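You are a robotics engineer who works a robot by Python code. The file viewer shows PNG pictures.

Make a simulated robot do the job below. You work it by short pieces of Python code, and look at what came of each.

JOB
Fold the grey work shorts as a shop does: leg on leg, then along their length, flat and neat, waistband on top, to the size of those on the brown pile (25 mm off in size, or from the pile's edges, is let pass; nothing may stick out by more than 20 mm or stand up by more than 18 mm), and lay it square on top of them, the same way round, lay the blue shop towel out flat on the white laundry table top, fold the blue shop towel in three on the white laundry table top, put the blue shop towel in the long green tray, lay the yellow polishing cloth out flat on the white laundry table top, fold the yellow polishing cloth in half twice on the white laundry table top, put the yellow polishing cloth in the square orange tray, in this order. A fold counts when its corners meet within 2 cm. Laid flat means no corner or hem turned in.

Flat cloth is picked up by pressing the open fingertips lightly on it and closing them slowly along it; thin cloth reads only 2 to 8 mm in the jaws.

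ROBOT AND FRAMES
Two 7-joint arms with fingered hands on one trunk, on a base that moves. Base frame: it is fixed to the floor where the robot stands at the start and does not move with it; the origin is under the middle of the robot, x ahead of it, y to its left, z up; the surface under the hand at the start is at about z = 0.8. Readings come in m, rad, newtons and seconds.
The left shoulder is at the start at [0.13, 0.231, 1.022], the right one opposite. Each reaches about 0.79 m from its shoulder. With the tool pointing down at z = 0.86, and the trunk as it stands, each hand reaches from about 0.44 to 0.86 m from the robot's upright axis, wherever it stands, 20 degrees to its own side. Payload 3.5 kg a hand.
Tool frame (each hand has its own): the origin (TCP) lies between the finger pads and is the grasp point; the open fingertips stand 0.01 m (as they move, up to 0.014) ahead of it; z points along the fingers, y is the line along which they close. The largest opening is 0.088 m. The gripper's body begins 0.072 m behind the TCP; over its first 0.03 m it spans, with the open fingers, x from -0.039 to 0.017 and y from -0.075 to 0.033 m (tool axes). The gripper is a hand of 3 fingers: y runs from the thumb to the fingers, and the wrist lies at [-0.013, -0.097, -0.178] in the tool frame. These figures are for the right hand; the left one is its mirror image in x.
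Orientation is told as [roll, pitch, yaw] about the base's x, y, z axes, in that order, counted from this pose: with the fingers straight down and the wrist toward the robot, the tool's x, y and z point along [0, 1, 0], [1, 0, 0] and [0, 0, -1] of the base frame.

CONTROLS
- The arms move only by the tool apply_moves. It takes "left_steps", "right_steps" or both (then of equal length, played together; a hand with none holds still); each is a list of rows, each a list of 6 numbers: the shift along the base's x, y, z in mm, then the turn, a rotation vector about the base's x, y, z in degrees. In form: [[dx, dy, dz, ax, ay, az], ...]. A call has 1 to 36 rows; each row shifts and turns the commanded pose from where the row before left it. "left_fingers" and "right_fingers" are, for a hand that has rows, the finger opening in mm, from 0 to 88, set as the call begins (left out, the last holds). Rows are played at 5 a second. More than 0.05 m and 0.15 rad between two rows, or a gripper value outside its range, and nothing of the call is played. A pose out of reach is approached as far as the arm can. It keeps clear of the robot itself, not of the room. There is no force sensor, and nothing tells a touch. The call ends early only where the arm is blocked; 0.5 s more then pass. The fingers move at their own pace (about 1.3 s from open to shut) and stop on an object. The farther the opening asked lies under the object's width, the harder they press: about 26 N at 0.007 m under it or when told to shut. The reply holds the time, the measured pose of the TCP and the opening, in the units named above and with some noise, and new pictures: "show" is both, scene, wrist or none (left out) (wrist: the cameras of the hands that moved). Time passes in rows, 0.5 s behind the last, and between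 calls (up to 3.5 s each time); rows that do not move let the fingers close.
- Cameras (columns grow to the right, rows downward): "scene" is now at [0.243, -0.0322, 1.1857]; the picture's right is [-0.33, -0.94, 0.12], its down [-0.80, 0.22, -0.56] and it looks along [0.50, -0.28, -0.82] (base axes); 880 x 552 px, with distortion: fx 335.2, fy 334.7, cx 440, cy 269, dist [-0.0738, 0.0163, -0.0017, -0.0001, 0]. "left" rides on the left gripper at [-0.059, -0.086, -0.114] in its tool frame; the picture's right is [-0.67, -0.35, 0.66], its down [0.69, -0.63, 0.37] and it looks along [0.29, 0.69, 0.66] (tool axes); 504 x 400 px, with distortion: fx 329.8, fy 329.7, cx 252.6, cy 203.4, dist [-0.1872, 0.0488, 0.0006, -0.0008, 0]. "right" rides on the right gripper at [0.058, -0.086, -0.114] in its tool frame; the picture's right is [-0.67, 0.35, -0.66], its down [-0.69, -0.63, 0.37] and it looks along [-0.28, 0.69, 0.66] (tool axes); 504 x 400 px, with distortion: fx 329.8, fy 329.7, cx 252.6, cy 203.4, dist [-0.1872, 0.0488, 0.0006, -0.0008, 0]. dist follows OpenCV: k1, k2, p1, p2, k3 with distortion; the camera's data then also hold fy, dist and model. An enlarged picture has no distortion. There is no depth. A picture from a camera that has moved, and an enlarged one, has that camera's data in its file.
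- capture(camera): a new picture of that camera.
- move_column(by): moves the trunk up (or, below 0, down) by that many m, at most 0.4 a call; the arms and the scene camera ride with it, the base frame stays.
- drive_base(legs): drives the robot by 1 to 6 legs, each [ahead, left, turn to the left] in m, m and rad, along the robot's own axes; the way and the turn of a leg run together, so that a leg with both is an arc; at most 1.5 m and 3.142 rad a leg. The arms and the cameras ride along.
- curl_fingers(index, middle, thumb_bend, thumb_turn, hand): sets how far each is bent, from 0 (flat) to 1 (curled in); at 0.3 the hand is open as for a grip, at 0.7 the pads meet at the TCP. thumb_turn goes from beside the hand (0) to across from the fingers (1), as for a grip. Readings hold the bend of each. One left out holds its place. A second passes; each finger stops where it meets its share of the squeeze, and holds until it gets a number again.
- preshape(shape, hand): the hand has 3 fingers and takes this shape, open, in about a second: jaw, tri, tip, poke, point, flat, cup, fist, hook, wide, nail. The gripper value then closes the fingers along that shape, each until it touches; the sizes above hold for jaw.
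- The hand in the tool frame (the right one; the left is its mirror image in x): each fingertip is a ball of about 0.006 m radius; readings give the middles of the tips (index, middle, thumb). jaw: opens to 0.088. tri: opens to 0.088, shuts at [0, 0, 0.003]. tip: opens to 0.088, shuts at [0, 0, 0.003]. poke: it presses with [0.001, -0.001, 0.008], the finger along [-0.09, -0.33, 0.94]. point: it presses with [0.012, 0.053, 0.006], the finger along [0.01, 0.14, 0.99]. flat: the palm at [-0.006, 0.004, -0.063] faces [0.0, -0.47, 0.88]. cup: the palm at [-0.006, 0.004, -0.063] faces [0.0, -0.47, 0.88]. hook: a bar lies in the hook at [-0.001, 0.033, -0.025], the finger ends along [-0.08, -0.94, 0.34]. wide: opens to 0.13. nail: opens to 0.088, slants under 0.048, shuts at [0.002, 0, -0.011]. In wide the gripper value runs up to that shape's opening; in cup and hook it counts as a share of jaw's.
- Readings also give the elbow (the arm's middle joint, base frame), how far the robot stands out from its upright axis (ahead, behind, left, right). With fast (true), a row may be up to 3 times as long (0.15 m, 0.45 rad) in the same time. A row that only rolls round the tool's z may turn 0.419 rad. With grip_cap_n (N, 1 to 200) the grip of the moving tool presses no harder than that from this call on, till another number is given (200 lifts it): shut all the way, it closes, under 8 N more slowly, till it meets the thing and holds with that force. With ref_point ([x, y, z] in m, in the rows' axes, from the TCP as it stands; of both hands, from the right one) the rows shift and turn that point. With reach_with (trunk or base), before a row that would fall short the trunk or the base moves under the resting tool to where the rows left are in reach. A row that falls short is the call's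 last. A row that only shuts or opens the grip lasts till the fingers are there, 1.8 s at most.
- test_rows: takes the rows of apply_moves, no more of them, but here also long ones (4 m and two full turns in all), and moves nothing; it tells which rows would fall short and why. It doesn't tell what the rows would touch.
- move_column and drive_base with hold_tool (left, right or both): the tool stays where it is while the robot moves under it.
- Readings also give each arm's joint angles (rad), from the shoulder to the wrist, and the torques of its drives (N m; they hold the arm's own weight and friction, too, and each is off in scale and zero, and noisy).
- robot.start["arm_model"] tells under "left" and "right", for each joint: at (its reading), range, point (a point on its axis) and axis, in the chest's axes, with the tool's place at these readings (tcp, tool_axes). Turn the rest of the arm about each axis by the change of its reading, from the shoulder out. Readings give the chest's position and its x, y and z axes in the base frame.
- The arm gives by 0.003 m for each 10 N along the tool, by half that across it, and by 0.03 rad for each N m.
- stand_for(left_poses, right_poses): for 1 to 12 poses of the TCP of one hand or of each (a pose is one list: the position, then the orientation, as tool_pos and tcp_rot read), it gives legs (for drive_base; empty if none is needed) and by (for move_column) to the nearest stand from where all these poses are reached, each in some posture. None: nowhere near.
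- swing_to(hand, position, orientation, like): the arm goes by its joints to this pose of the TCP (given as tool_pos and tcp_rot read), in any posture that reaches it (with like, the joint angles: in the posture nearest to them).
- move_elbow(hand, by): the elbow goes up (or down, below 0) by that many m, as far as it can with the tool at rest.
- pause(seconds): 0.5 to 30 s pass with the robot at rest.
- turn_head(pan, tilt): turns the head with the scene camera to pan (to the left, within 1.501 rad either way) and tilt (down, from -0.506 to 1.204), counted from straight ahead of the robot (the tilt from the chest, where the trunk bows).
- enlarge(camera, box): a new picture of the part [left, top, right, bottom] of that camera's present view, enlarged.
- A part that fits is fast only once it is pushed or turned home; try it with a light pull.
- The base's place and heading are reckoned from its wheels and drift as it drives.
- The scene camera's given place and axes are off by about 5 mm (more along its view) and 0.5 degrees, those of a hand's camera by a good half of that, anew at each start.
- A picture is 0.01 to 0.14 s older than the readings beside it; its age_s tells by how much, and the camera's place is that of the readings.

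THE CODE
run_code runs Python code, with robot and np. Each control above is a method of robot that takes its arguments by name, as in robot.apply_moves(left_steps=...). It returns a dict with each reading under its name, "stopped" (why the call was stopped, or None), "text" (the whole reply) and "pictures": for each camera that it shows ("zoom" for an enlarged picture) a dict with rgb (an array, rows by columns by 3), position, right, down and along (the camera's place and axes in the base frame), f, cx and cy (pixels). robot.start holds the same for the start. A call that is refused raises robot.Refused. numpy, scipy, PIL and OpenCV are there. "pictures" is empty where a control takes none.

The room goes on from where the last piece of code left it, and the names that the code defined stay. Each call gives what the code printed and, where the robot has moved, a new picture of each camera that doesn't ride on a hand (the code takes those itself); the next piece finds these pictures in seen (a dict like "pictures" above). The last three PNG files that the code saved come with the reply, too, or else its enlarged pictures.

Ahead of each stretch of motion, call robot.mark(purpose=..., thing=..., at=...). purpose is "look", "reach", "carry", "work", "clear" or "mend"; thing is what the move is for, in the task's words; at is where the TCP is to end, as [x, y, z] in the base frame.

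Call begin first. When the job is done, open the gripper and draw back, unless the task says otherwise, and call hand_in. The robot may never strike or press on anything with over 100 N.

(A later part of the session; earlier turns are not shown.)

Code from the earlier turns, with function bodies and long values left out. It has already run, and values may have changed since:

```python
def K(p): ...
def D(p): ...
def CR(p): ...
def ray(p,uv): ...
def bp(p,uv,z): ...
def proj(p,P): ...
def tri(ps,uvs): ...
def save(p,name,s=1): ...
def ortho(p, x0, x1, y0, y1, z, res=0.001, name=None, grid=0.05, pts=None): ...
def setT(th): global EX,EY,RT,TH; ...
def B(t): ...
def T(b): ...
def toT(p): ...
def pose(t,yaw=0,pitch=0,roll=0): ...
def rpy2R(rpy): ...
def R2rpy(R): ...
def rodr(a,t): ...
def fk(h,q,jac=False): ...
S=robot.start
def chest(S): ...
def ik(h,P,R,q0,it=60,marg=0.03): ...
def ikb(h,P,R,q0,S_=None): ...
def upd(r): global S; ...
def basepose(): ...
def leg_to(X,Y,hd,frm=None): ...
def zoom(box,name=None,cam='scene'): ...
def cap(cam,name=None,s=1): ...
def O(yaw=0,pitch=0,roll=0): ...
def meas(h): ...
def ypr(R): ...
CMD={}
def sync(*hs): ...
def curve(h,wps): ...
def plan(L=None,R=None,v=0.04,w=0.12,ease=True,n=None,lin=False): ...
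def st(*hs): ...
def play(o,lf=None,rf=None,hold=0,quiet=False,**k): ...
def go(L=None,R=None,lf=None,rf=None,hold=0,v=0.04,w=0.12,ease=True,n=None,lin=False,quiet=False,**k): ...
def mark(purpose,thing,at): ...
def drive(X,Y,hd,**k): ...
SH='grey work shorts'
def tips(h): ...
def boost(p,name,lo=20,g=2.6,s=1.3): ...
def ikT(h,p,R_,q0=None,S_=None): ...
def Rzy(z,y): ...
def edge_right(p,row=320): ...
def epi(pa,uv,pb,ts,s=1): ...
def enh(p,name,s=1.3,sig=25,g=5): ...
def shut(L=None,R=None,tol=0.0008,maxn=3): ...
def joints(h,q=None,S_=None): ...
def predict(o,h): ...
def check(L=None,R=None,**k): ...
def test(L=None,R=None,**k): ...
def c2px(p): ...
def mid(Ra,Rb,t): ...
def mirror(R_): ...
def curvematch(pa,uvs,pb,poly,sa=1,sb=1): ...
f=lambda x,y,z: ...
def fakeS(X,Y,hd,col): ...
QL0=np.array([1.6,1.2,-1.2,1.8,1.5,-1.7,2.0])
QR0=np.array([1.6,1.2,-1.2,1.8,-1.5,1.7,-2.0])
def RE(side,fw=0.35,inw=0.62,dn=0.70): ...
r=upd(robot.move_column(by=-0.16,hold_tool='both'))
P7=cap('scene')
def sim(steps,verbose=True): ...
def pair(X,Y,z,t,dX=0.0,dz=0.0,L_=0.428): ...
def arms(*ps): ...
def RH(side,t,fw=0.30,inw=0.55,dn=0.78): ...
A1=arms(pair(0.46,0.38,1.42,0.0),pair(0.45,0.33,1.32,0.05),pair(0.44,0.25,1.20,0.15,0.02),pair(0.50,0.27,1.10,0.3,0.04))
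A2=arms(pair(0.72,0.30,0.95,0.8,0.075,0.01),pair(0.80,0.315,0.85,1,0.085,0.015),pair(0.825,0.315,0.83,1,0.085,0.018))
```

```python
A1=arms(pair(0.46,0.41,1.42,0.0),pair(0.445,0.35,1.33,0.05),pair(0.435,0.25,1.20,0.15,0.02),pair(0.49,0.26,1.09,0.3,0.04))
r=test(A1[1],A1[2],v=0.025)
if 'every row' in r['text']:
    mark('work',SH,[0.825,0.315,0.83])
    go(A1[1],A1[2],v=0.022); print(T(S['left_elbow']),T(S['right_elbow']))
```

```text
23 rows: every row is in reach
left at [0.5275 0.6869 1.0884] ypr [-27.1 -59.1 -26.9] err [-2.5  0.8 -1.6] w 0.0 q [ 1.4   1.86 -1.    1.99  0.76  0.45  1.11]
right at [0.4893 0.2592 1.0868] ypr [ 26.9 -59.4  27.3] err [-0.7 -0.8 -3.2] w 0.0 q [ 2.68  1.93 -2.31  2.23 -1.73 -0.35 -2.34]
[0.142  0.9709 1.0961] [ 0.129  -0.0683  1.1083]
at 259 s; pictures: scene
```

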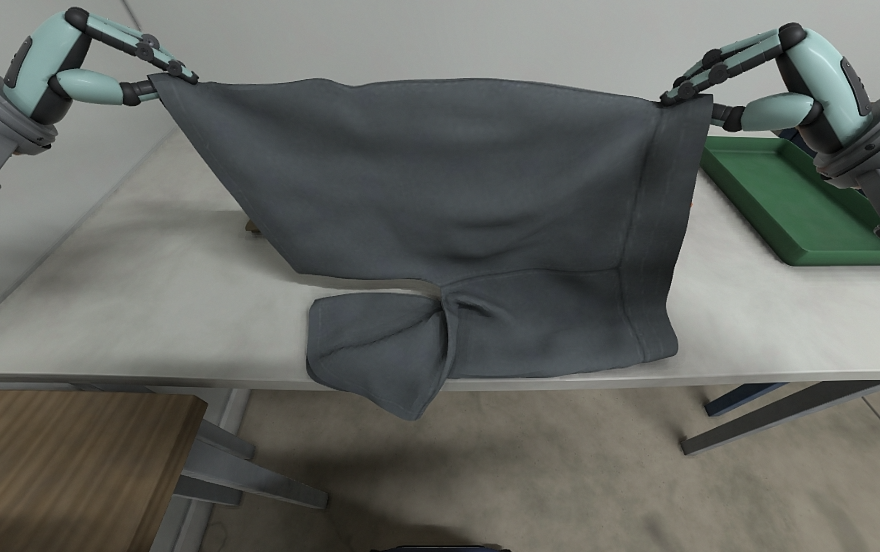

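```python
A2=arms(pair(0.62,0.285,0.975,0.6,0.06,0.005))
A3=arms(pair(0.73,0.305,0.90,0.85,0.08,0.012),pair(0.80,0.315,0.85,1,0.085,0.016),pair(0.825,0.315,0.835,1,0.085,0.018))
sim([A2,('base',0.11,0.45,0.5,'hold'),A3])
if check(A2[1],A2[2],v=0.022):
    go(A2[1],A2[2],v=0.022); print(T(S['left_elbow']),T(S['right_elbow']))
```

```text
left True elbow [0.265 0.925 1.06 ] wristz 1.013 Ymax 0.97 [ 1.68  1.42 -1.44  1.43  0.36  0.35  1.6 ]
  right True elbow [ 0.136 -0.066  1.115] wristz 1.008 Ymax 0.28 [ 2.36  1.35 -2.33  1.85 -1.03 -0.56 -2.58]
base [array([0.68 , 0.709, 0.98 ]), array([0.62 , 0.285, 0.975])]
  left True elbow [0.502 0.829 1.063] wristz 0.929 Ymax 0.98 [ 1.95  0.99 -2.23  0.9   0.64  0.46  1.9 ]
  right False elbow [ 0.313 -0.057  1.123] wristz 0.911 Ymax 0.28 [ 2.2   0.98 -2.37  1.61 -0.41 -0.44 -2.8 ]
left model ok True min elbow [0.265 0.926 1.06 ] min wrist z 1.013 q_end [ 1.68  1.42 -1.44  1.43  0.37  0.35  1.6 ]
right model ok True min elbow [ 0.136 -0.066  1.115] min wrist z 1.008 q_end [ 2.36  1.36 -2.33  1.85 -1.04 -0.56 -2.58]
10 rows: every row is in reach
left at [0.679  0.7073 0.9807] ypr [-11.3 -42.7 -34.1] err [-1.  -1.5  0.7] w 0.0 q [ 1.66  1.43 -1.41  1.46  0.36  0.33  1.61]
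right at [0.6183 0.2828 0.9742] ypr [ 11.4 -42.4  34.1] err [-1.7 -2.2 -0.8] w 0.0 q [ 2.27  1.42 -2.18  1.88 -1.04 -0.47 -2.69]
[0.2617 0.9281 1.0579] [ 0.2583 -0.0055  1.1402]
at 263 s; pictures: scene
```

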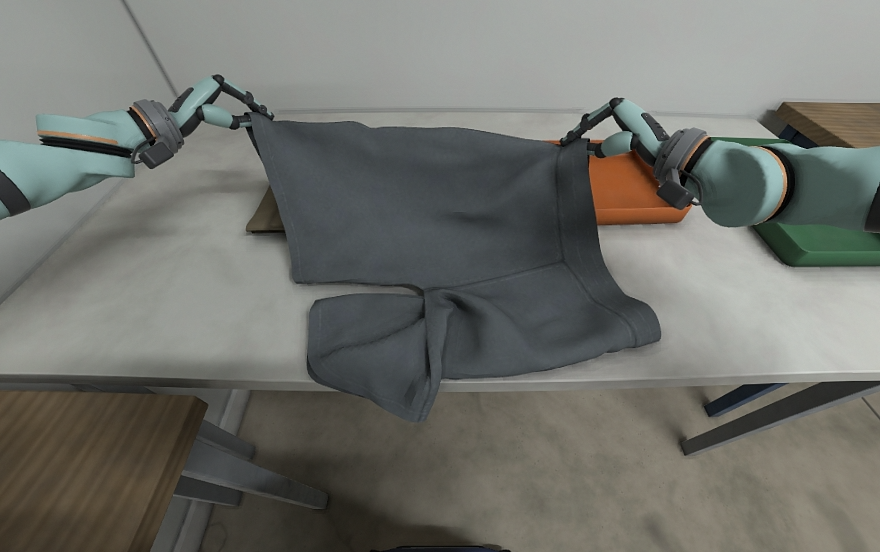

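```python
P7=cap('scene'); print(bp(P7,[(425,290),(295,282),(660,338),(563,262),(320,355)],0.81))
r=drive(0.105,0.45,0.3,hold_tool='both'); st(); print(T(S['left_elbow']),T(S['right_elbow']))
```

```text
[[0.4978 0.4747 0.81  ]
 [0.5107 0.6695 0.81  ]
 [0.4187 0.1588 0.81  ]
 [0.5529 0.2611 0.81  ]
 [0.3942 0.6043 0.81  ]]
base [0.062 0.449 0.036]
left at [0.6811 0.7067 0.9805] ypr [-11.6 -42.7 -34.1] err [0. 0. 0.] w 0.0 q [ 1.24  1.71 -0.98  1.91  0.67  0.18  1.36]
right at [0.6175 0.2808 0.9735] ypr [ 11.2 -42.4  34. ] err [0. 0. 0.] w 0.0 q [ 2.55  1.64 -2.47  2.28 -0.75 -0.56 -3.04]
[0.2738 0.9662 1.0632] [ 0.2921 -0.0398  1.1504]
at 267 s; pictures: scene
```

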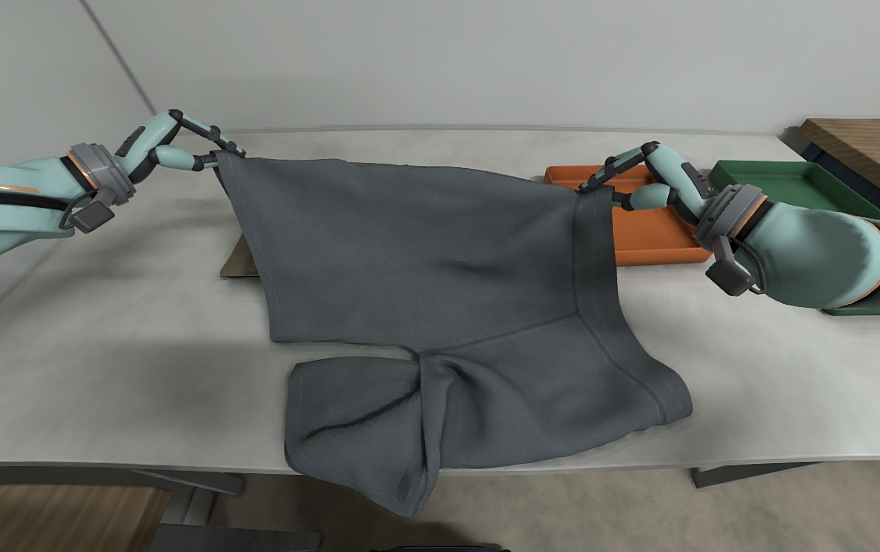

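```python
A3=arms(pair(0.665,0.35,0.965,0.65,0.075,0.005),pair(0.70,0.385,0.94,0.75,0.085,0.008))
if check(A3[1],A3[2],v=0.015):
    go(A3[1],A3[2],v=0.015)
    r=drive(0.11,0.45,0.0); st(); print(T(S['left_elbow']),T(S['right_elbow']))
    P7=cap('scene'); ortho(P7,0.25,1.0,0.05,0.95,0.81,0.001,'a.png',0.05)
```

```text
left model ok True min elbow [0.282 0.968 1.059] min wrist z 0.997 q_end [ 1.69  1.45 -1.56  1.21  0.09  0.56  1.86]
right model ok True min elbow [ 0.297 -0.033  1.155] min wrist z 0.99 q_end [ 2.45  1.04 -2.38  1.97 -0.25 -0.74 -2.93]
11 rows: every row is in reach
left at [0.7822 0.8057 0.9486] ypr [ -6.2 -33.9 -34.4] err [-2.8  1.3  0.6] w 0.0 q [ 1.69  1.48 -1.54  1.25  0.07  0.55  1.89]
right at [0.7004 0.3861 0.9404] ypr [  6.  -34.1  34.9] err [0.4 1.1 0.4] w 0.0 q [ 2.45  1.06 -2.35  1.99 -0.23 -0.74 -2.97]
base [0.109 0.45  0.094]
left at [0.8338 0.8052 0.9485] ypr [ -6.3 -34.  -34.4] err [0. 0. 0.] w 0.0 q [ 1.69  1.49 -1.54  1.26  0.07  0.54  1.89]
right at [0.749  0.3874 0.9416] ypr [  6.1 -34.2  35. ] err [0. 0. 0.] w 0.0 q [ 2.45  1.06 -2.35  1.99 -0.23 -0.74 -2.97]
[0.3968 0.9332 1.0685] [0.4604 0.0841 1.1862]
at 271 s; pictures: scene, a.png
```

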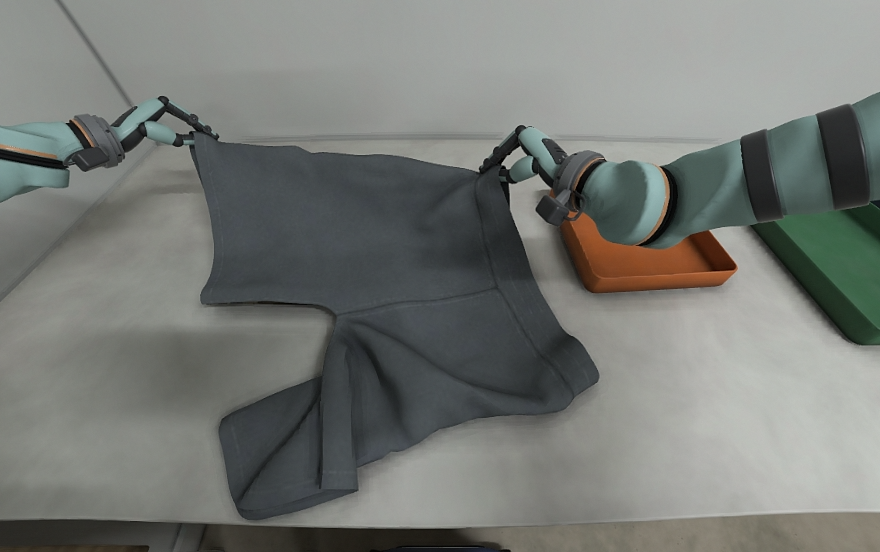

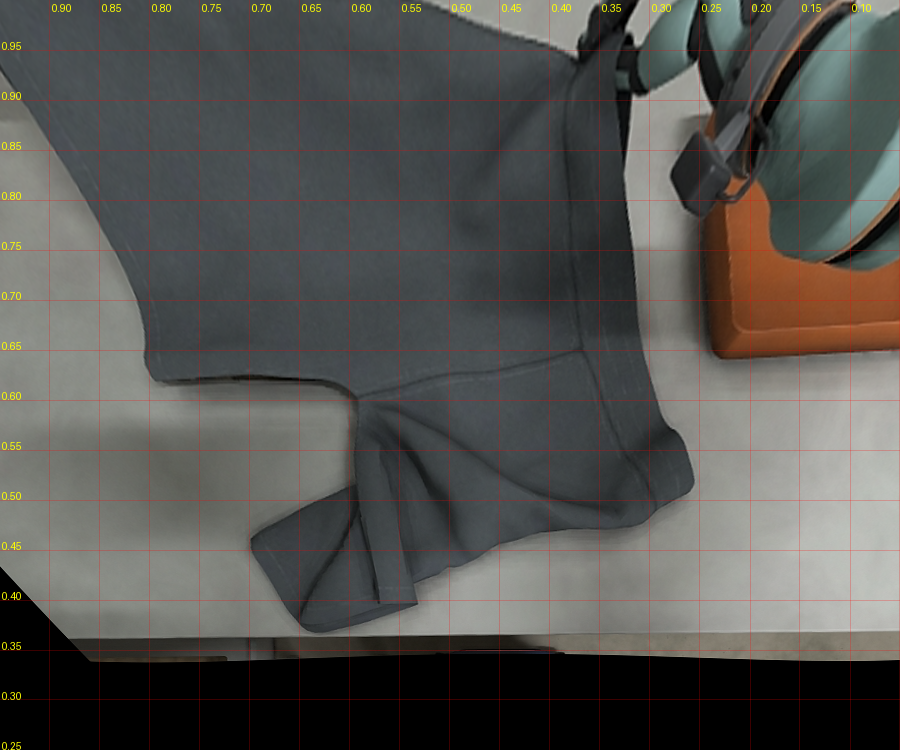

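```python
A4=arms(pair(0.785,0.365,0.885,0.85,0.09,0.012),pair(0.81,0.345,0.832,1,0.096,0.016))
if check(A4[1],A4[2],v=0.015):
    go(A4[1],A4[2],v=0.015); print(T(S['left_elbow']),T(S['right_elbow']))
    P7=cap('scene'); ortho(P7,0.25,1.0,0.05,0.95,0.82,0.001,'a.png',0.05)
    L4=cap('left');R4=cap('right'); boost({'rgb':np.hstack([L4['rgb'],R4['rgb']])},'b.png',5,1.6,1.3)
```

```text
left model ok True min elbow [0.488 0.854 1.03 ] min wrist z 0.924 q_end [ 1.75  1.06 -1.82  0.83  0.04  0.47  2.21]
right model ok True min elbow [0.502 0.113 1.129] min wrist z 0.908 q_end [ 2.21  0.91 -2.36  1.65 -0.26 -0.52 -2.87]
10 rows: every row is in reach
left at [0.9046 0.7603 0.847 ] ypr [  2.3 -19.7 -33.9] err [-1.4 -1.5 -1. ] w 0.0 q [ 1.76  1.1  -1.82  0.89  0.03  0.44  2.23]
right at [0.8102 0.344  0.8298] ypr [ -2.1 -19.9  34.3] err [ 0.2 -1.  -2.2] w 0.0 q [ 2.22  0.92 -2.37  1.67 -0.24 -0.54 -2.88]
[0.4852 0.858  1.0359] [0.5013 0.1073 1.1289]
at 274 s; pictures: scene, a.png, b.png
```

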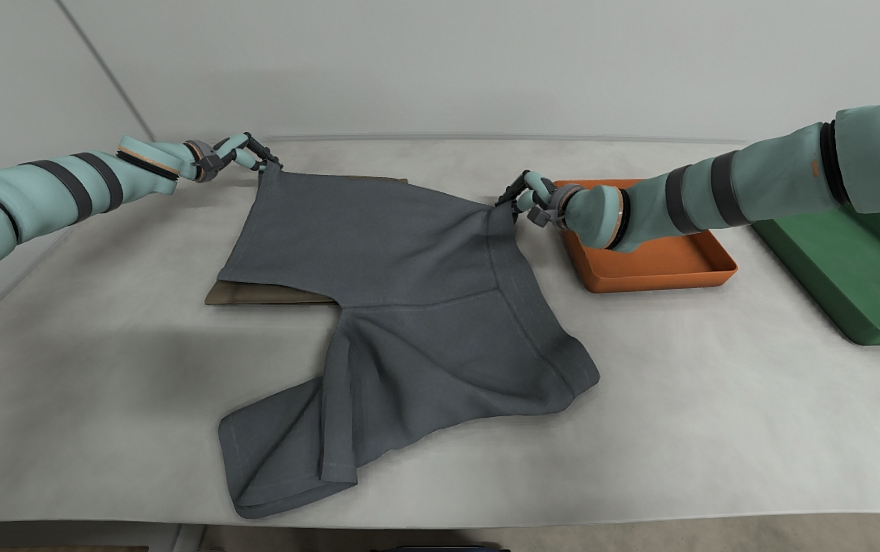

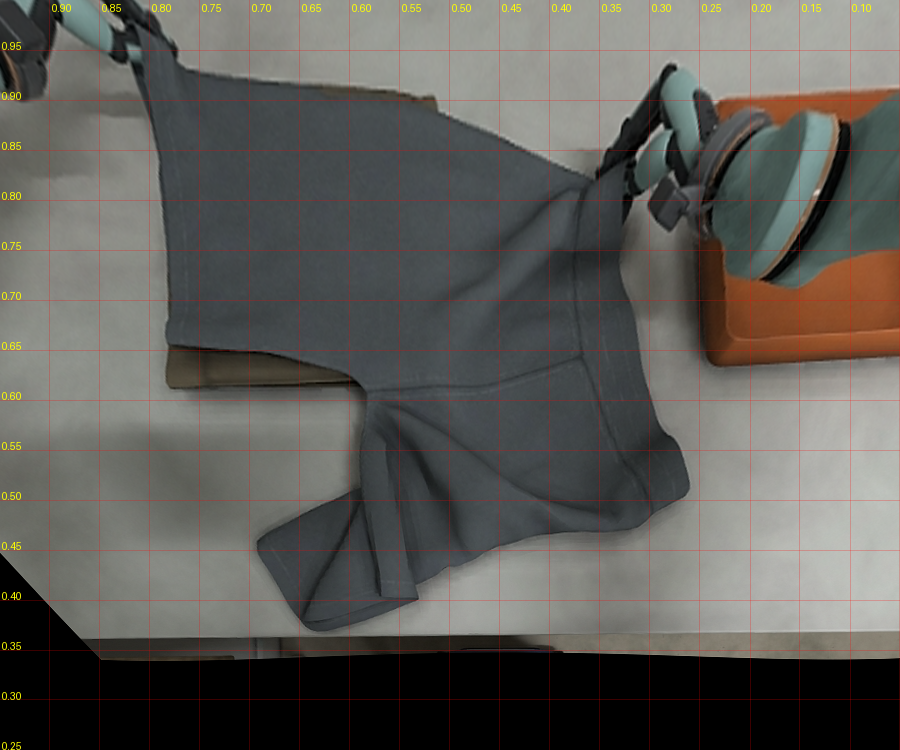

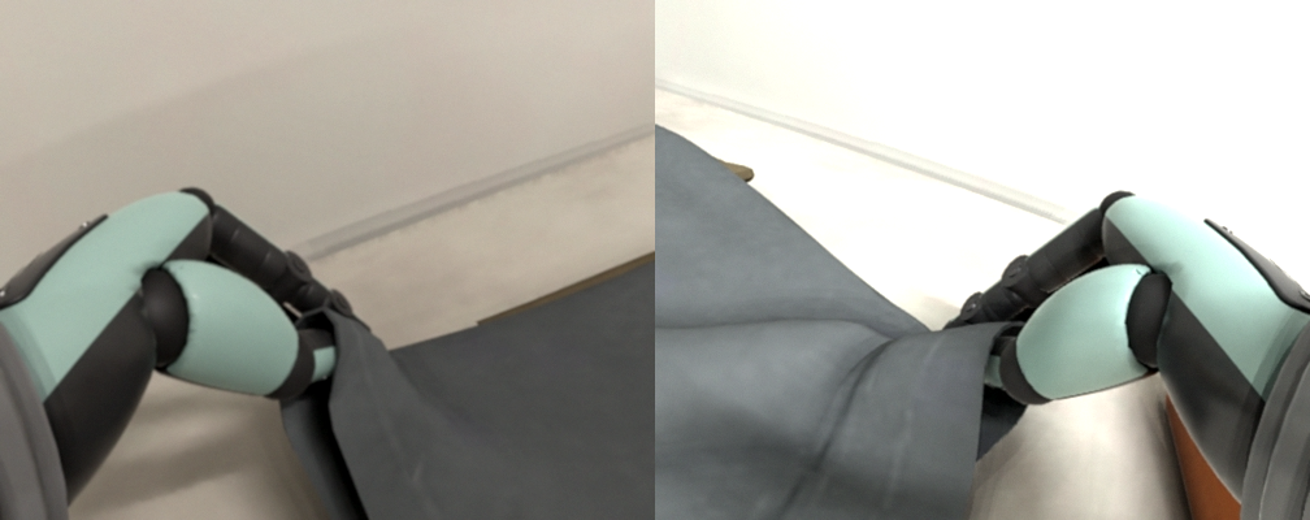

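```python
pl,Rl=CMD['left']; pr,Rr=CMD['right']
mark('clear',SH,pr+[-0.05,-0.06,0.12])
go(L=[pl+[0.004,0,0]],R=[pr+[0.006,0,0]],lf=24,rf=24,n=2,hold=2)
Lw=[pl+[0.004,0.025,0.012],pl+[0.0,0.05,0.03],(pl+[-0.05,0.06,0.12],mid(Rl,O(0,-15,-15),0.6))]
Rw=[pr+[0.006,-0.025,0.014],pr+[0.002,-0.048,0.036],(pr+[-0.05,-0.07,0.13],mid(Rr,O(0,-15,15),0.6))]
if check(Lw,Rw,v=[0.012,0.015,0.03]):
    go(Lw,Rw,v=[0.012,0.015,0.03])
    P7=cap('scene'); ortho(P7,0.25,1.0,0.05,0.95,0.82,0.001,'a.png',0.05)
    Z12=zoom([200,300,440,530]); boost(Z12,'b.png',10,2.2,1.4)
    Z13=zoom([440,270,640,450]); boost(Z13,'c.png',10,2.2,1.2)
```

```text
left at [0.9088 0.7596 0.847 ] ypr [  2.3 -19.6 -34. ] err [-1.2 -2.1 -1. ] w 0.0247 q [ 1.76  1.08 -1.83  0.86  0.03  0.45  2.23]
right at [0.8167 0.3436 0.8308] ypr [ -2.1 -19.9  34.1] err [ 0.7 -1.4 -1.2] w 0.0238 q [ 2.21  0.91 -2.36  1.64 -0.26 -0.51 -2.88]
left model ok True min elbow [0.492 0.849 1.027] min wrist z 0.924 q_end [ 2.28  1.29 -2.3   1.1  -0.3   0.52  2.59]
right model ok False min elbow [0.504 0.114 1.126] min wrist z 0.908 q_end [ 2.58  1.28 -2.34  1.9  -2.32  0.41 -1.43]
10 rows: right hand would fall short: row 8, 9, 10 (row 8: joint 3, 7 at its end (1 is at the shoulder); short by 0.012 m and 0.035 rad; another posture of the arm reaches the last pose; with reach_with the robot looks for a place from which the rows are in reach)
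at 276 s; pictures: scene
```

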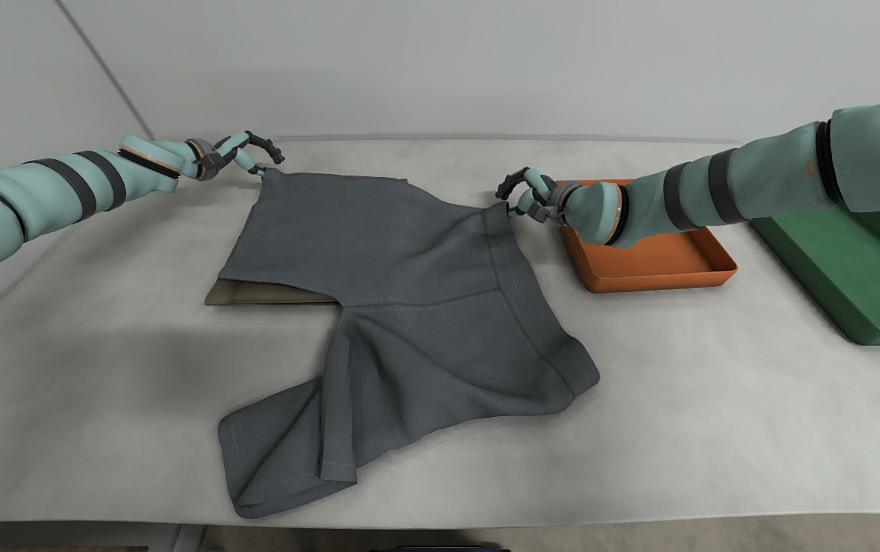

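```python
Lw=[pl+[0.004,0.025,0.012],pl+[0.0,0.05,0.03],pl+[-0.05,0.06,0.12]]
Rw=[pr+[0.006,-0.025,0.014],pr+[0.002,-0.048,0.036],pr+[-0.02,-0.08,0.13]]
if check(Lw,Rw,v=[0.012,0.015,0.03]):
    go(Lw,Rw,v=[0.012,0.015,0.03])
    P7=cap('scene'); ortho(P7,0.25,1.0,0.05,0.95,0.82,0.001,'a.png',0.05)
    Z12=zoom([200,300,440,530]); boost(Z12,'b.png',10,2.2,1.4)
    Z13=zoom([440,270,640,450]); boost(Z13,'c.png',10,2.2,1.2)
```

```text
left model ok True min elbow [0.492 0.849 1.027] min wrist z 0.924 q_end [ 2.08  1.35 -2.03  1.06 -0.16  0.6   2.41]
right model ok True min elbow [0.504 0.114 1.126] min wrist z 0.908 q_end [ 2.57  1.22 -2.5   1.76 -0.4  -0.16 -2.95]
9 rows: every row is in reach
left at [0.8534 0.8218 0.965 ] ypr [  2.4 -19.6 -34. ] err [-2.6  0.1 -3. ] w 0.0247 q [ 2.1   1.39 -2.04  1.11 -0.17  0.56  2.43]
right at [0.7904 0.266  0.9604] ypr [ -2.1 -19.8  34.1] err [ 0.4  1.  -1.6] w 0.0236 q [ 2.61  1.21 -2.54  1.78 -0.47 -0.18 -2.86]
at 278 s; pictures: scene, a.png, b.png, c.png
```

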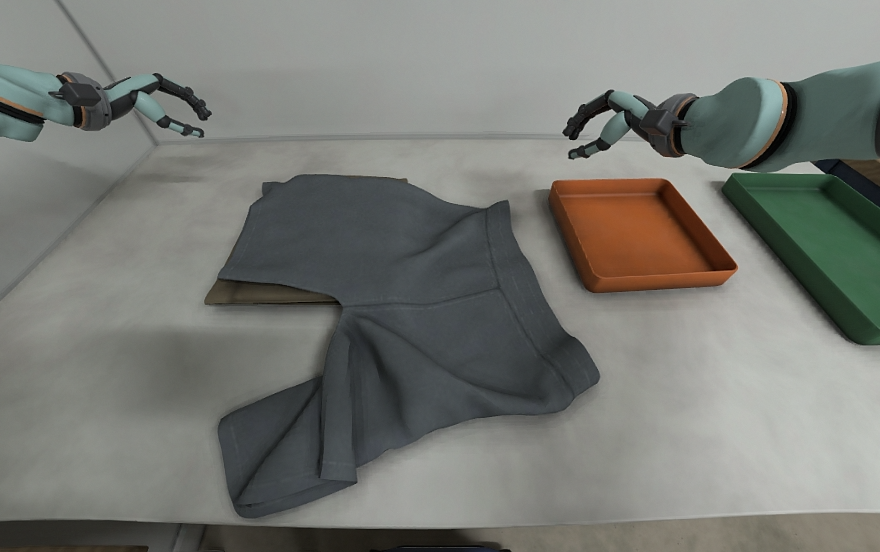

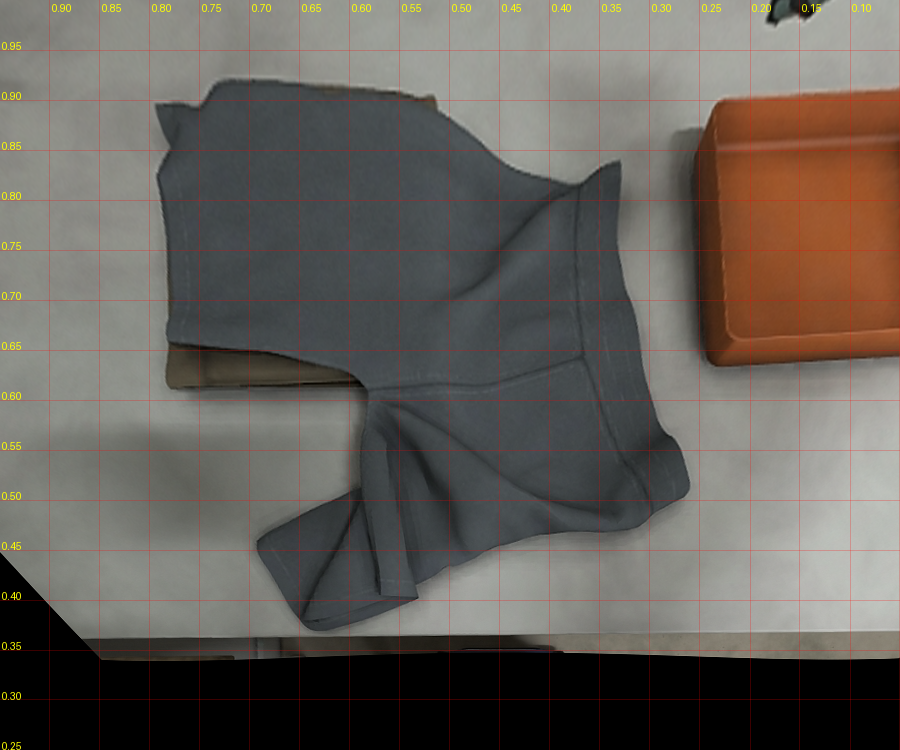

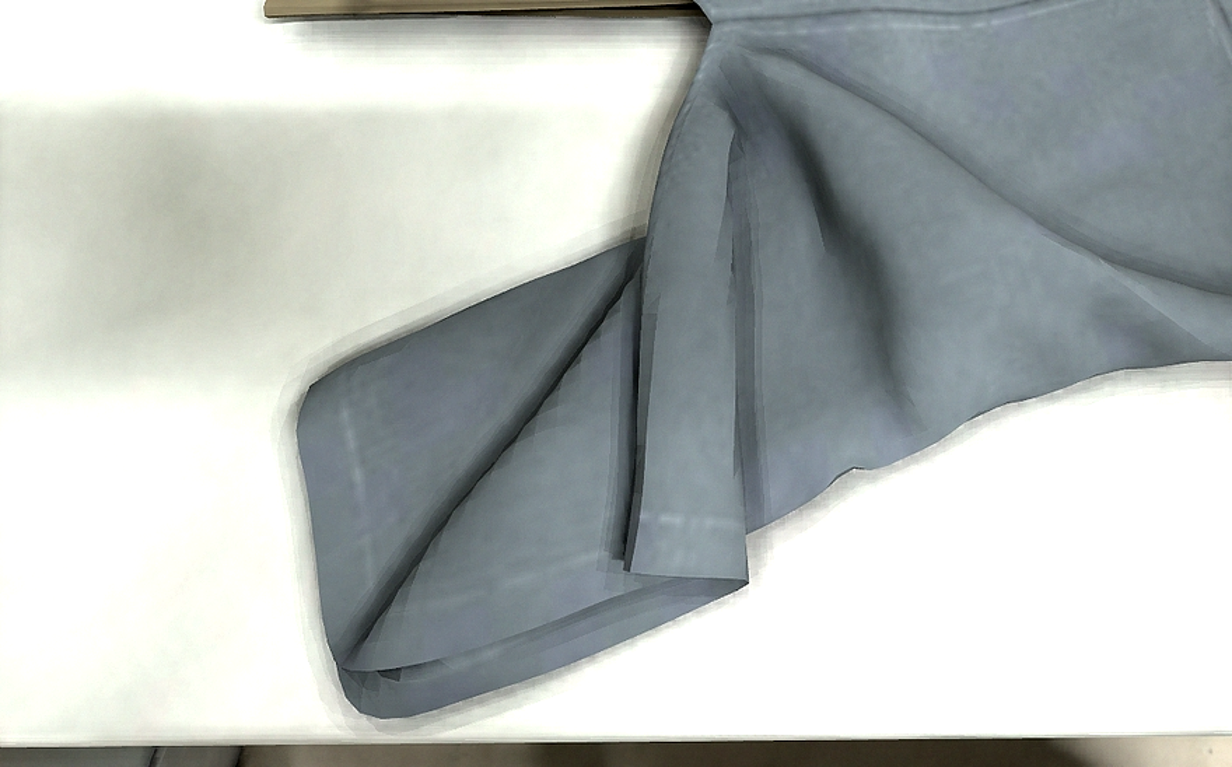

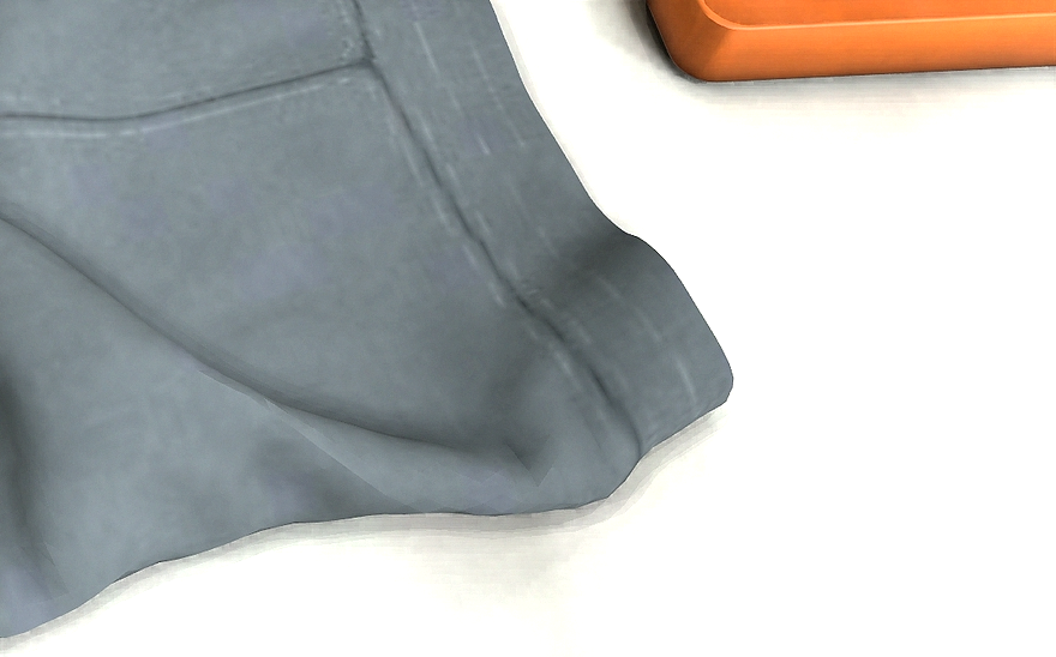

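```python
print(bp(Z12,np.array([(310,385),(645,238),(345,665),(630,570),(850,467)])/1.4,0.808))
print(bp(Z13,np.array([(728,400),(640,455),(600,497),(370,62)])/1.2,0.812))
mark('reach',SH,[0.48,0.66,0.90])
r=drive(-0.07,0.47,0.0)
Lw=[([0.47,0.66,0.91],O(28))];Rw=[([0.52,0.29,0.91],O(25))]
check(Lw,Rw)
for h,w,q0 in (('left',Lw,QL0),('right',Rw,QR0)): print(ikT(h,w[0][0],w[0][1],q0))
```

```text
[[0.4627 0.7008 0.808 ]
 [0.5169 0.5934 0.808 ]
 [0.3823 0.6545 0.808 ]
 [0.4071 0.5729 0.808 ]
 [0.437  0.5049 0.808 ]]
[[0.5073 0.2604 0.812 ]
 [0.4891 0.2947 0.812 ]
 [0.4759 0.3109 0.812 ]
 [0.6484 0.3651 0.812 ]]
base [-0.07   0.47  -0.021]
left model ok False min elbow [0.245 0.922 1.11 ] min wrist z 1.014 q_end [ 2.84  0.95 -2.52  2.09  1.79 -1.07  2.25]
right model ok False min elbow [0.236 0.071 1.2  ] min wrist z 1.038 q_end [ 2.68  1.15 -2.48  1.88 -1.44  0.49 -2.67]
9 rows: left hand would fall short: row 3, 4, 5, 6, 7, 8, 9 (row 3: joint 3, 7 at its end (1 is at the shoulder); short by 0.027 m and 0.087 rad; another posture of the arm reaches the last pose; with reach_with the robot looks for a place from which the rows are in reach)
right hand would fall short: row 3, 4, 5 (row 3: joint 3, 7 at its end (1 is at the shoulder); short by 0.013 m and 0.105 rad; another posture of the arm reaches the last pose; with reach_with the robot looks for a place from which the rows are in reach)
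(array([ 1.8688,  1.2173, -1.256 ,  2.1119,  1.8902, -2.107 ,  2.4878]), True)
(array([ 1.7743,  1.3327, -1.2237,  1.8964, -2.0793,  1.2361, -2.8516]), True)
at 280 s; pictures: scene
```

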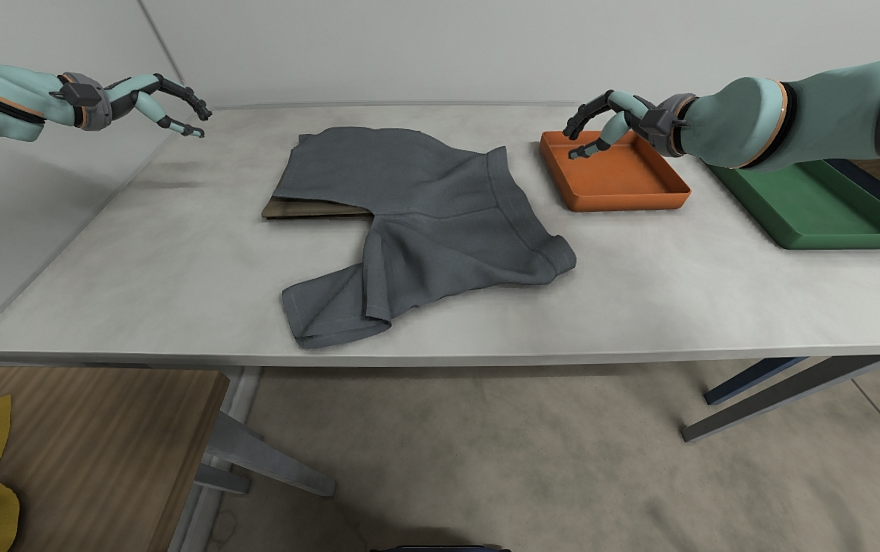

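```python
def swing(h,p,R_,like=None):
    k={} if like is None else {'like':[float(x) for x in like]}
    r=upd(robot.swing_to(hand=h,position=[float(x) for x in B(p)],orientation=[float(x) for x in R2rpy(RT@R_)],**k))
    if r.get('stopped'): sync(h)
    else: CMD[h]=(np.array(p,float),R_)
    st(h); print('elbow',T(S[h+'_elbow'])); return r
mark('reach',SH,[0.47,0.675,0.81])
swing('left',[0.47,0.675,0.92],O(25),[1.8,1.3,-1.25,2.1,1.8,-2.0,2.4])
mark('reach',SH,[0.51,0.285,0.81])
swing('right',[0.51,0.285,0.92],O(18),[1.65,1.35,-1.15,1.95,-2.0,1.3,-2.7])
L4=zoom([220,150,504,400],None,'left');R4=zoom([0,150,284,400],None,'right'); boost(L4,'a.png',5,2.0,2); boost(R4,'b.png',5,1.8,2)
```

```text
left at [0.4703 0.6764 0.9198] ypr [25.1  0.2 -0.1] err [ 0.3  1.4 -0.2] w 0.0244 q [ 1.84  1.29 -1.21  2.14  1.87 -2.05  2.37]
elbow [0.2594 0.9119 1.0881]
right at [0.5108 0.2852 0.9191] ypr [17.7  0.2  0.2] err [ 0.8  0.2 -0.9] w 0.0236 q [ 1.78  1.36 -1.18  1.97 -2.18  1.36 -2.72]
elbow [0.2487 0.0137 1.0819]
at 286 s; pictures: scene, a.png, b.png
```

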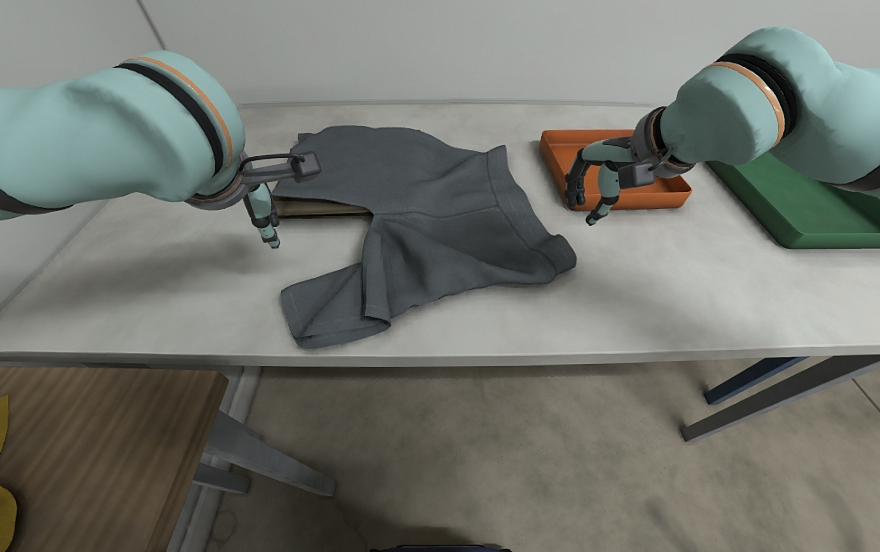

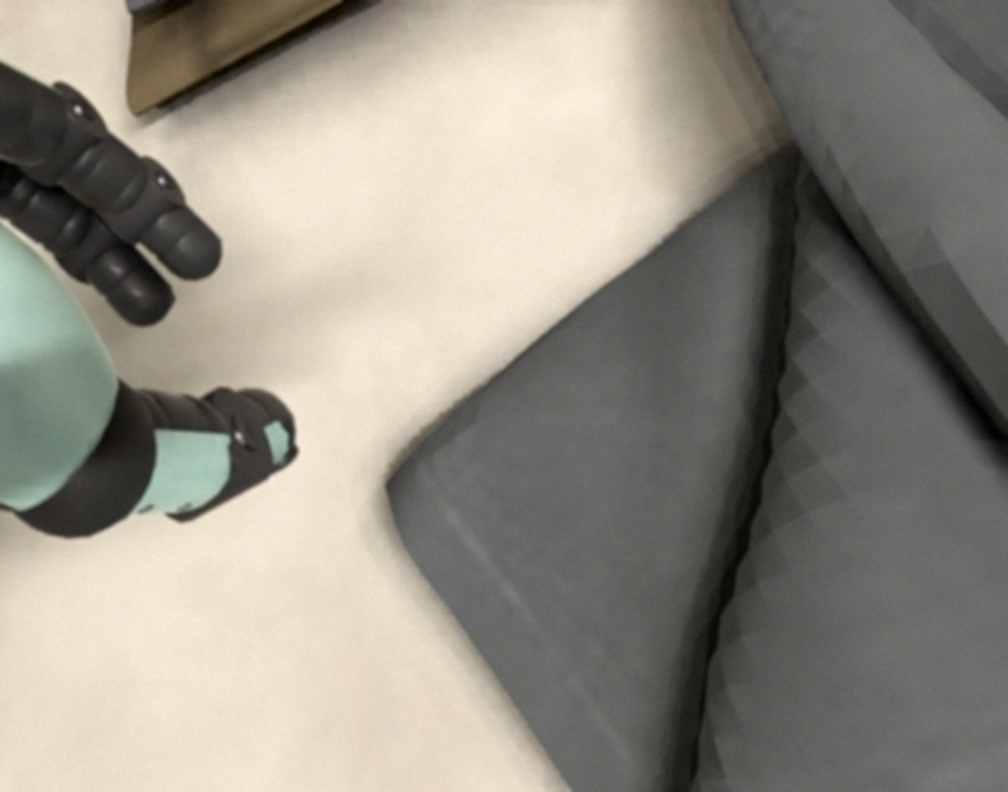

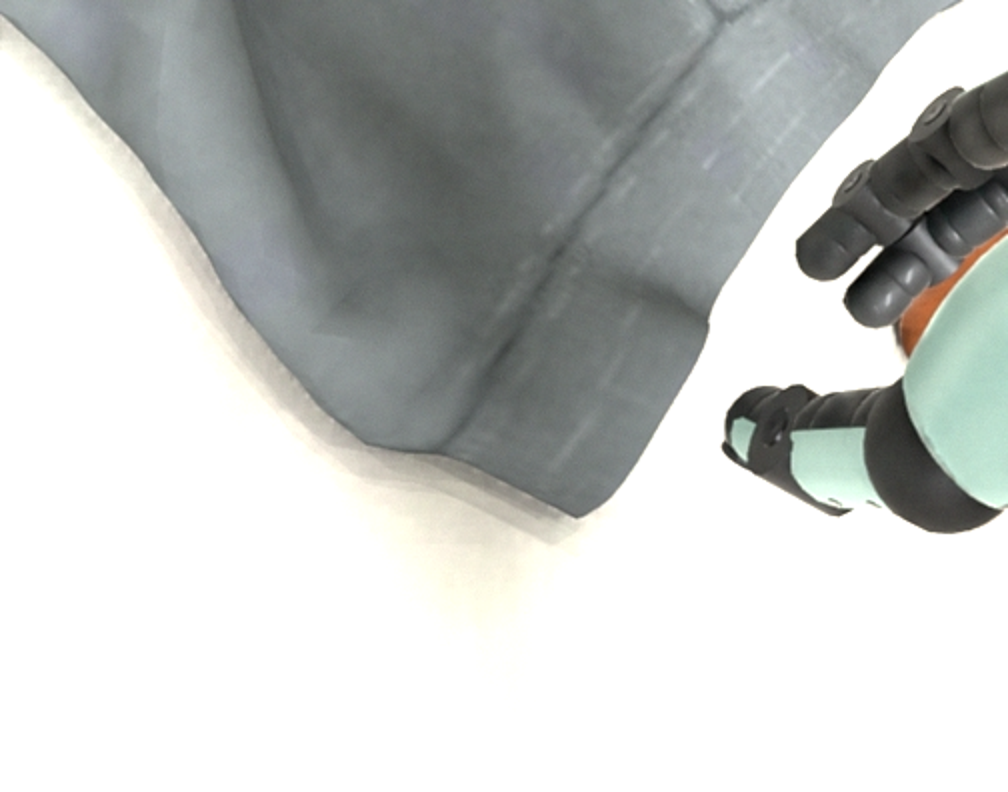

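```python
Z12=zoom([265,250,405,355]); Z13=zoom([490,215,610,300]); boost(Z12,'a.png',10,2.2,1); boost(Z13,'b.png',10,2.2,1)
print(bp(L4,np.array([(387,487),(470,400),(660,247),(570,790)])/2,0.809))
print(bp(R4,np.array([(580,518),(440,453),(365,443),(709,320),(722,18)])/2,0.815))
```

```text
[[0.461  0.7015 0.809 ]
 [0.4788 0.674  0.809 ]
 [0.5048 0.6194 0.809 ]
 [0.3953 0.6699 0.809 ]]
[[0.5033 0.2628 0.815 ]
 [0.4853 0.296  0.815 ]
 [0.474  0.3074 0.815 ]
 [0.567  0.2811 0.815 ]
 [0.6419 0.3629 0.815 ]]
at 286 s; pictures: a.png, b.png
```

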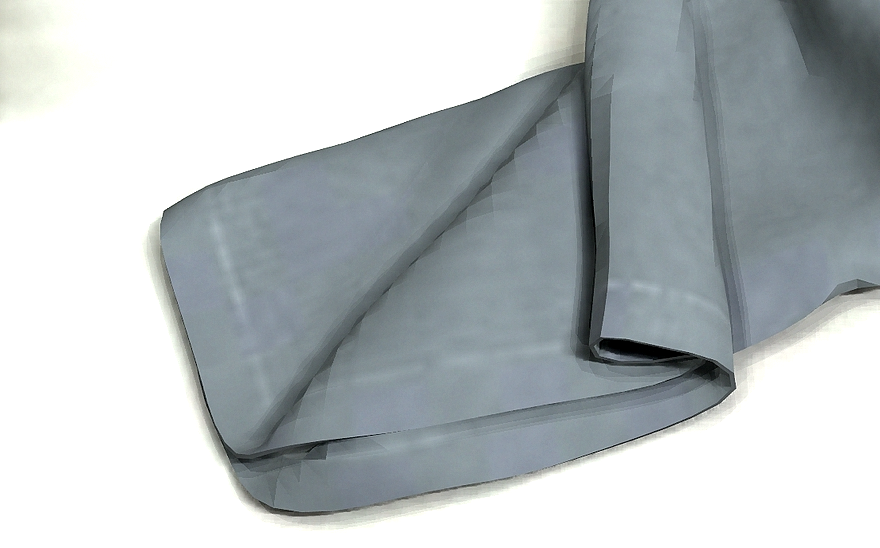

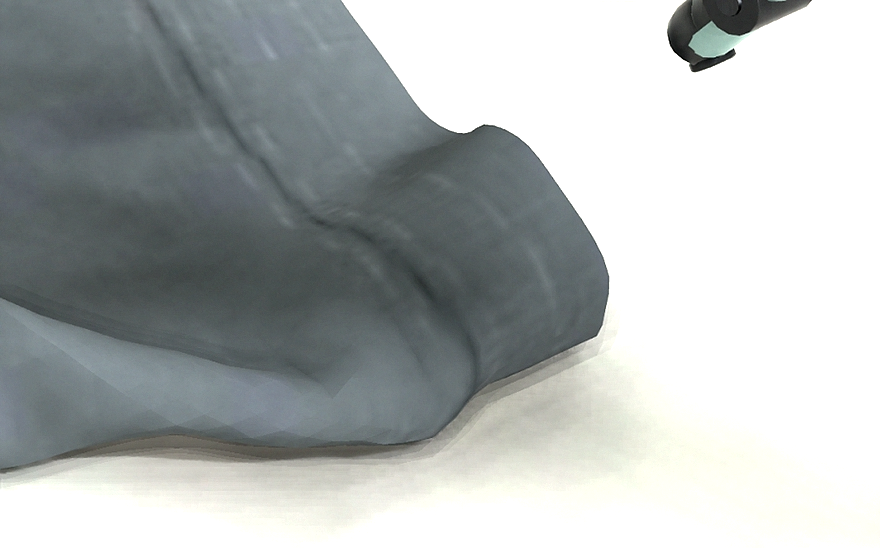

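```python
print(tri([Z12,L4],[(164,211),(387/2,487/2)]))
print(tri([Z13,R4],[(597,336),(580/2,518/2)]),tri([Z13,R4],[(482,386),(440/2,453/2)]),tri([Z13,R4],[(483,125),(709/2,320/2)]))
def dirv(y): return np.array([np.cos(np.radians(y)),np.sin(np.radians(y)),0])
eL=np.array([0.475,0.680,0]); gL=eL-0.015*dirv(29)
eR=np.array([0.492,0.283,0]); gR=eR+0.008*dirv(22)
RgL=O(29,3);RgR=O(22,-3)
print('tips z',(RgL@np.array([[0,0.03,0],[0,-0.03,0]]).T)[2],(RgR@np.array([[0,0.03,0],[0,-0.03,0]]).T)[2])
up=lambda p,z: np.array([p[0],p[1],z])
check([(up(gL,0.85),RgL),up(gL,0.813)],[(up(gR,0.85),RgR),up(gR,0.813)])
```

```text
(array([0.4615, 0.7027, 0.8065]), [0.20801399737478368, 0.09938388295565465])
(array([0.5075, 0.2606, 0.8054]), [0.32540225699258774, 0.15555993669184467]) (array([0.4858, 0.2957, 0.8133]), [0.7961256501418317, 0.4112898808519477]) (array([0.558 , 0.2829, 0.8273]), [0.6138956510882497, 0.27626927830104503])
tips z [-0.0016  0.0016] [ 0.0016 -0.0016]
left model ok True min elbow [0.279 0.908 1.032] min wrist z 0.95 q_end [ 1.63  1.21 -1.29  2.15  1.63 -1.96  2.49]
right model ok True min elbow [0.244 0.001 1.027] min wrist z 0.943 q_end [ 1.51  1.34 -1.23  2.06 -2.41  1.08 -2.53]
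4 rows: every row is in reach
at 286 s; pictures: scene
```

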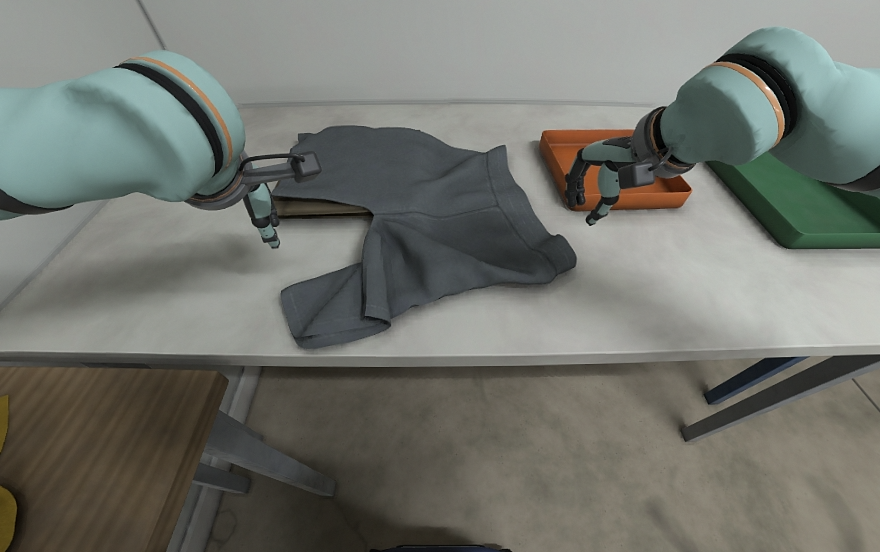

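```python
eR=np.array([0.495,0.282,0]); gR=eR+0.009*dirv(25); RgR=O(25,-3)
go([(up(gL,0.85),RgL),up(gL,0.822),up(gL,0.8135)],[(up(gR,0.85),RgR),up(gR,0.822),up(gR,0.8135)],lf=48,rf=48,v=[0.025,0.015,0.006])
print(S['left_fingertips'],S['right_fingertips'])
def hands(name='a.png',g=1.9):
    a=zoom([170,170,400,380],None,'left');b=zoom([104,170,334,380],None,'right'); boost({'rgb':np.hstack([a['rgb'],b['rgb']])},name,5,g,1.3); return a,b
L4,R4=hands()
```

```text
left at [0.462  0.6729 0.8134] ypr [29.   3.1 -0.2] err [ 0.1  0.1 -0.1] w 0.0462 q [ 1.65  1.22 -1.3   2.17  1.64 -1.96  2.5 ]
right at [0.5024 0.2862 0.8134] ypr [25.1 -2.8  0.1] err [-0.7  0.4 -0.1] w 0.0482 q [ 1.51  1.35 -1.21  2.05 -2.35  1.05 -2.61]
[[-0.0053, 0.0288, 0.0037], [0.0091, 0.0299, 0.0032], [-0.0008, -0.0295, 0.0025]] [[0.0048, 0.0306, 0.0036], [-0.0088, 0.0296, 0.0025], [0.0001, -0.0317, 0.0028]]
at 288 s; pictures: scene, a.png
```

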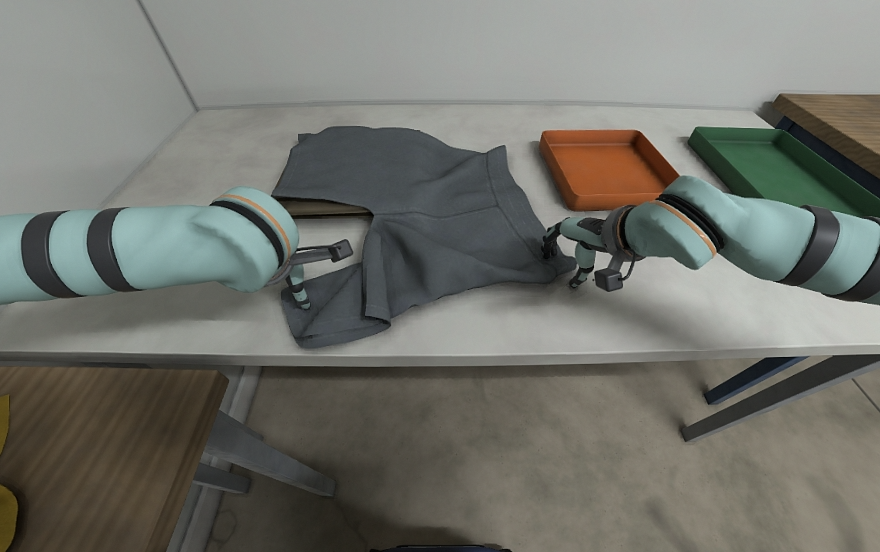

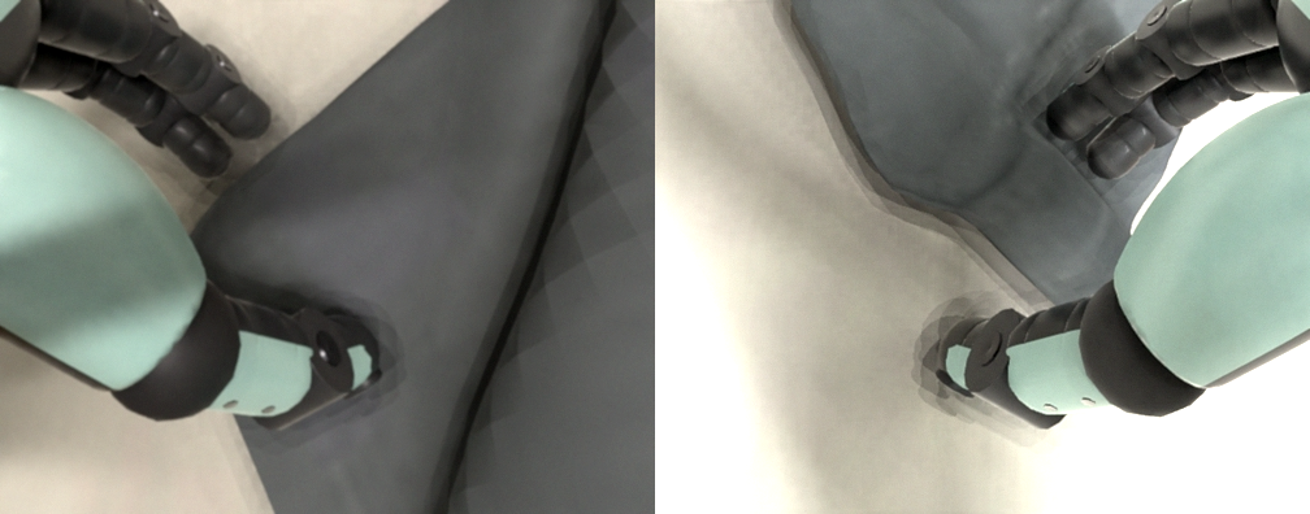

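```python
go([up(gL,0.8105)],[up(gR,0.8105)],n=1)
print(S['left_fingertips'],S['right_fingertips'],S['left_joint torques'],S['right_joint torques'])
```

```text
left at [0.4614 0.6721 0.812 ] ypr [29.   3.  -0.2] err [-0.4 -0.6  1.5] w 0.0471 q [ 1.64  1.21 -1.3   2.16  1.63 -1.95  2.49]
right at [0.5024 0.2869 0.8115] ypr [25.1 -2.8 -0.1] err [-0.8  1.1  1. ] w 0.0486 q [ 1.51  1.34 -1.21  2.04 -2.35  1.04 -2.61]
[[-0.0053, 0.0288, 0.0037], [0.0091, 0.0299, 0.0032], [-0.0001, -0.0311, 0.0036]] [[0.0048, 0.0306, 0.0036], [-0.0088, 0.0296, 0.0025], [0.0001, -0.0317, 0.0028]] [10.25, 2.86, 3.8, -0.05, -0.22, 0.04, 0.26] [9.17, 4.55, 5.32, -0.71, -0.03, -0.27, 0.13]
at 289 s; pictures: scene
```

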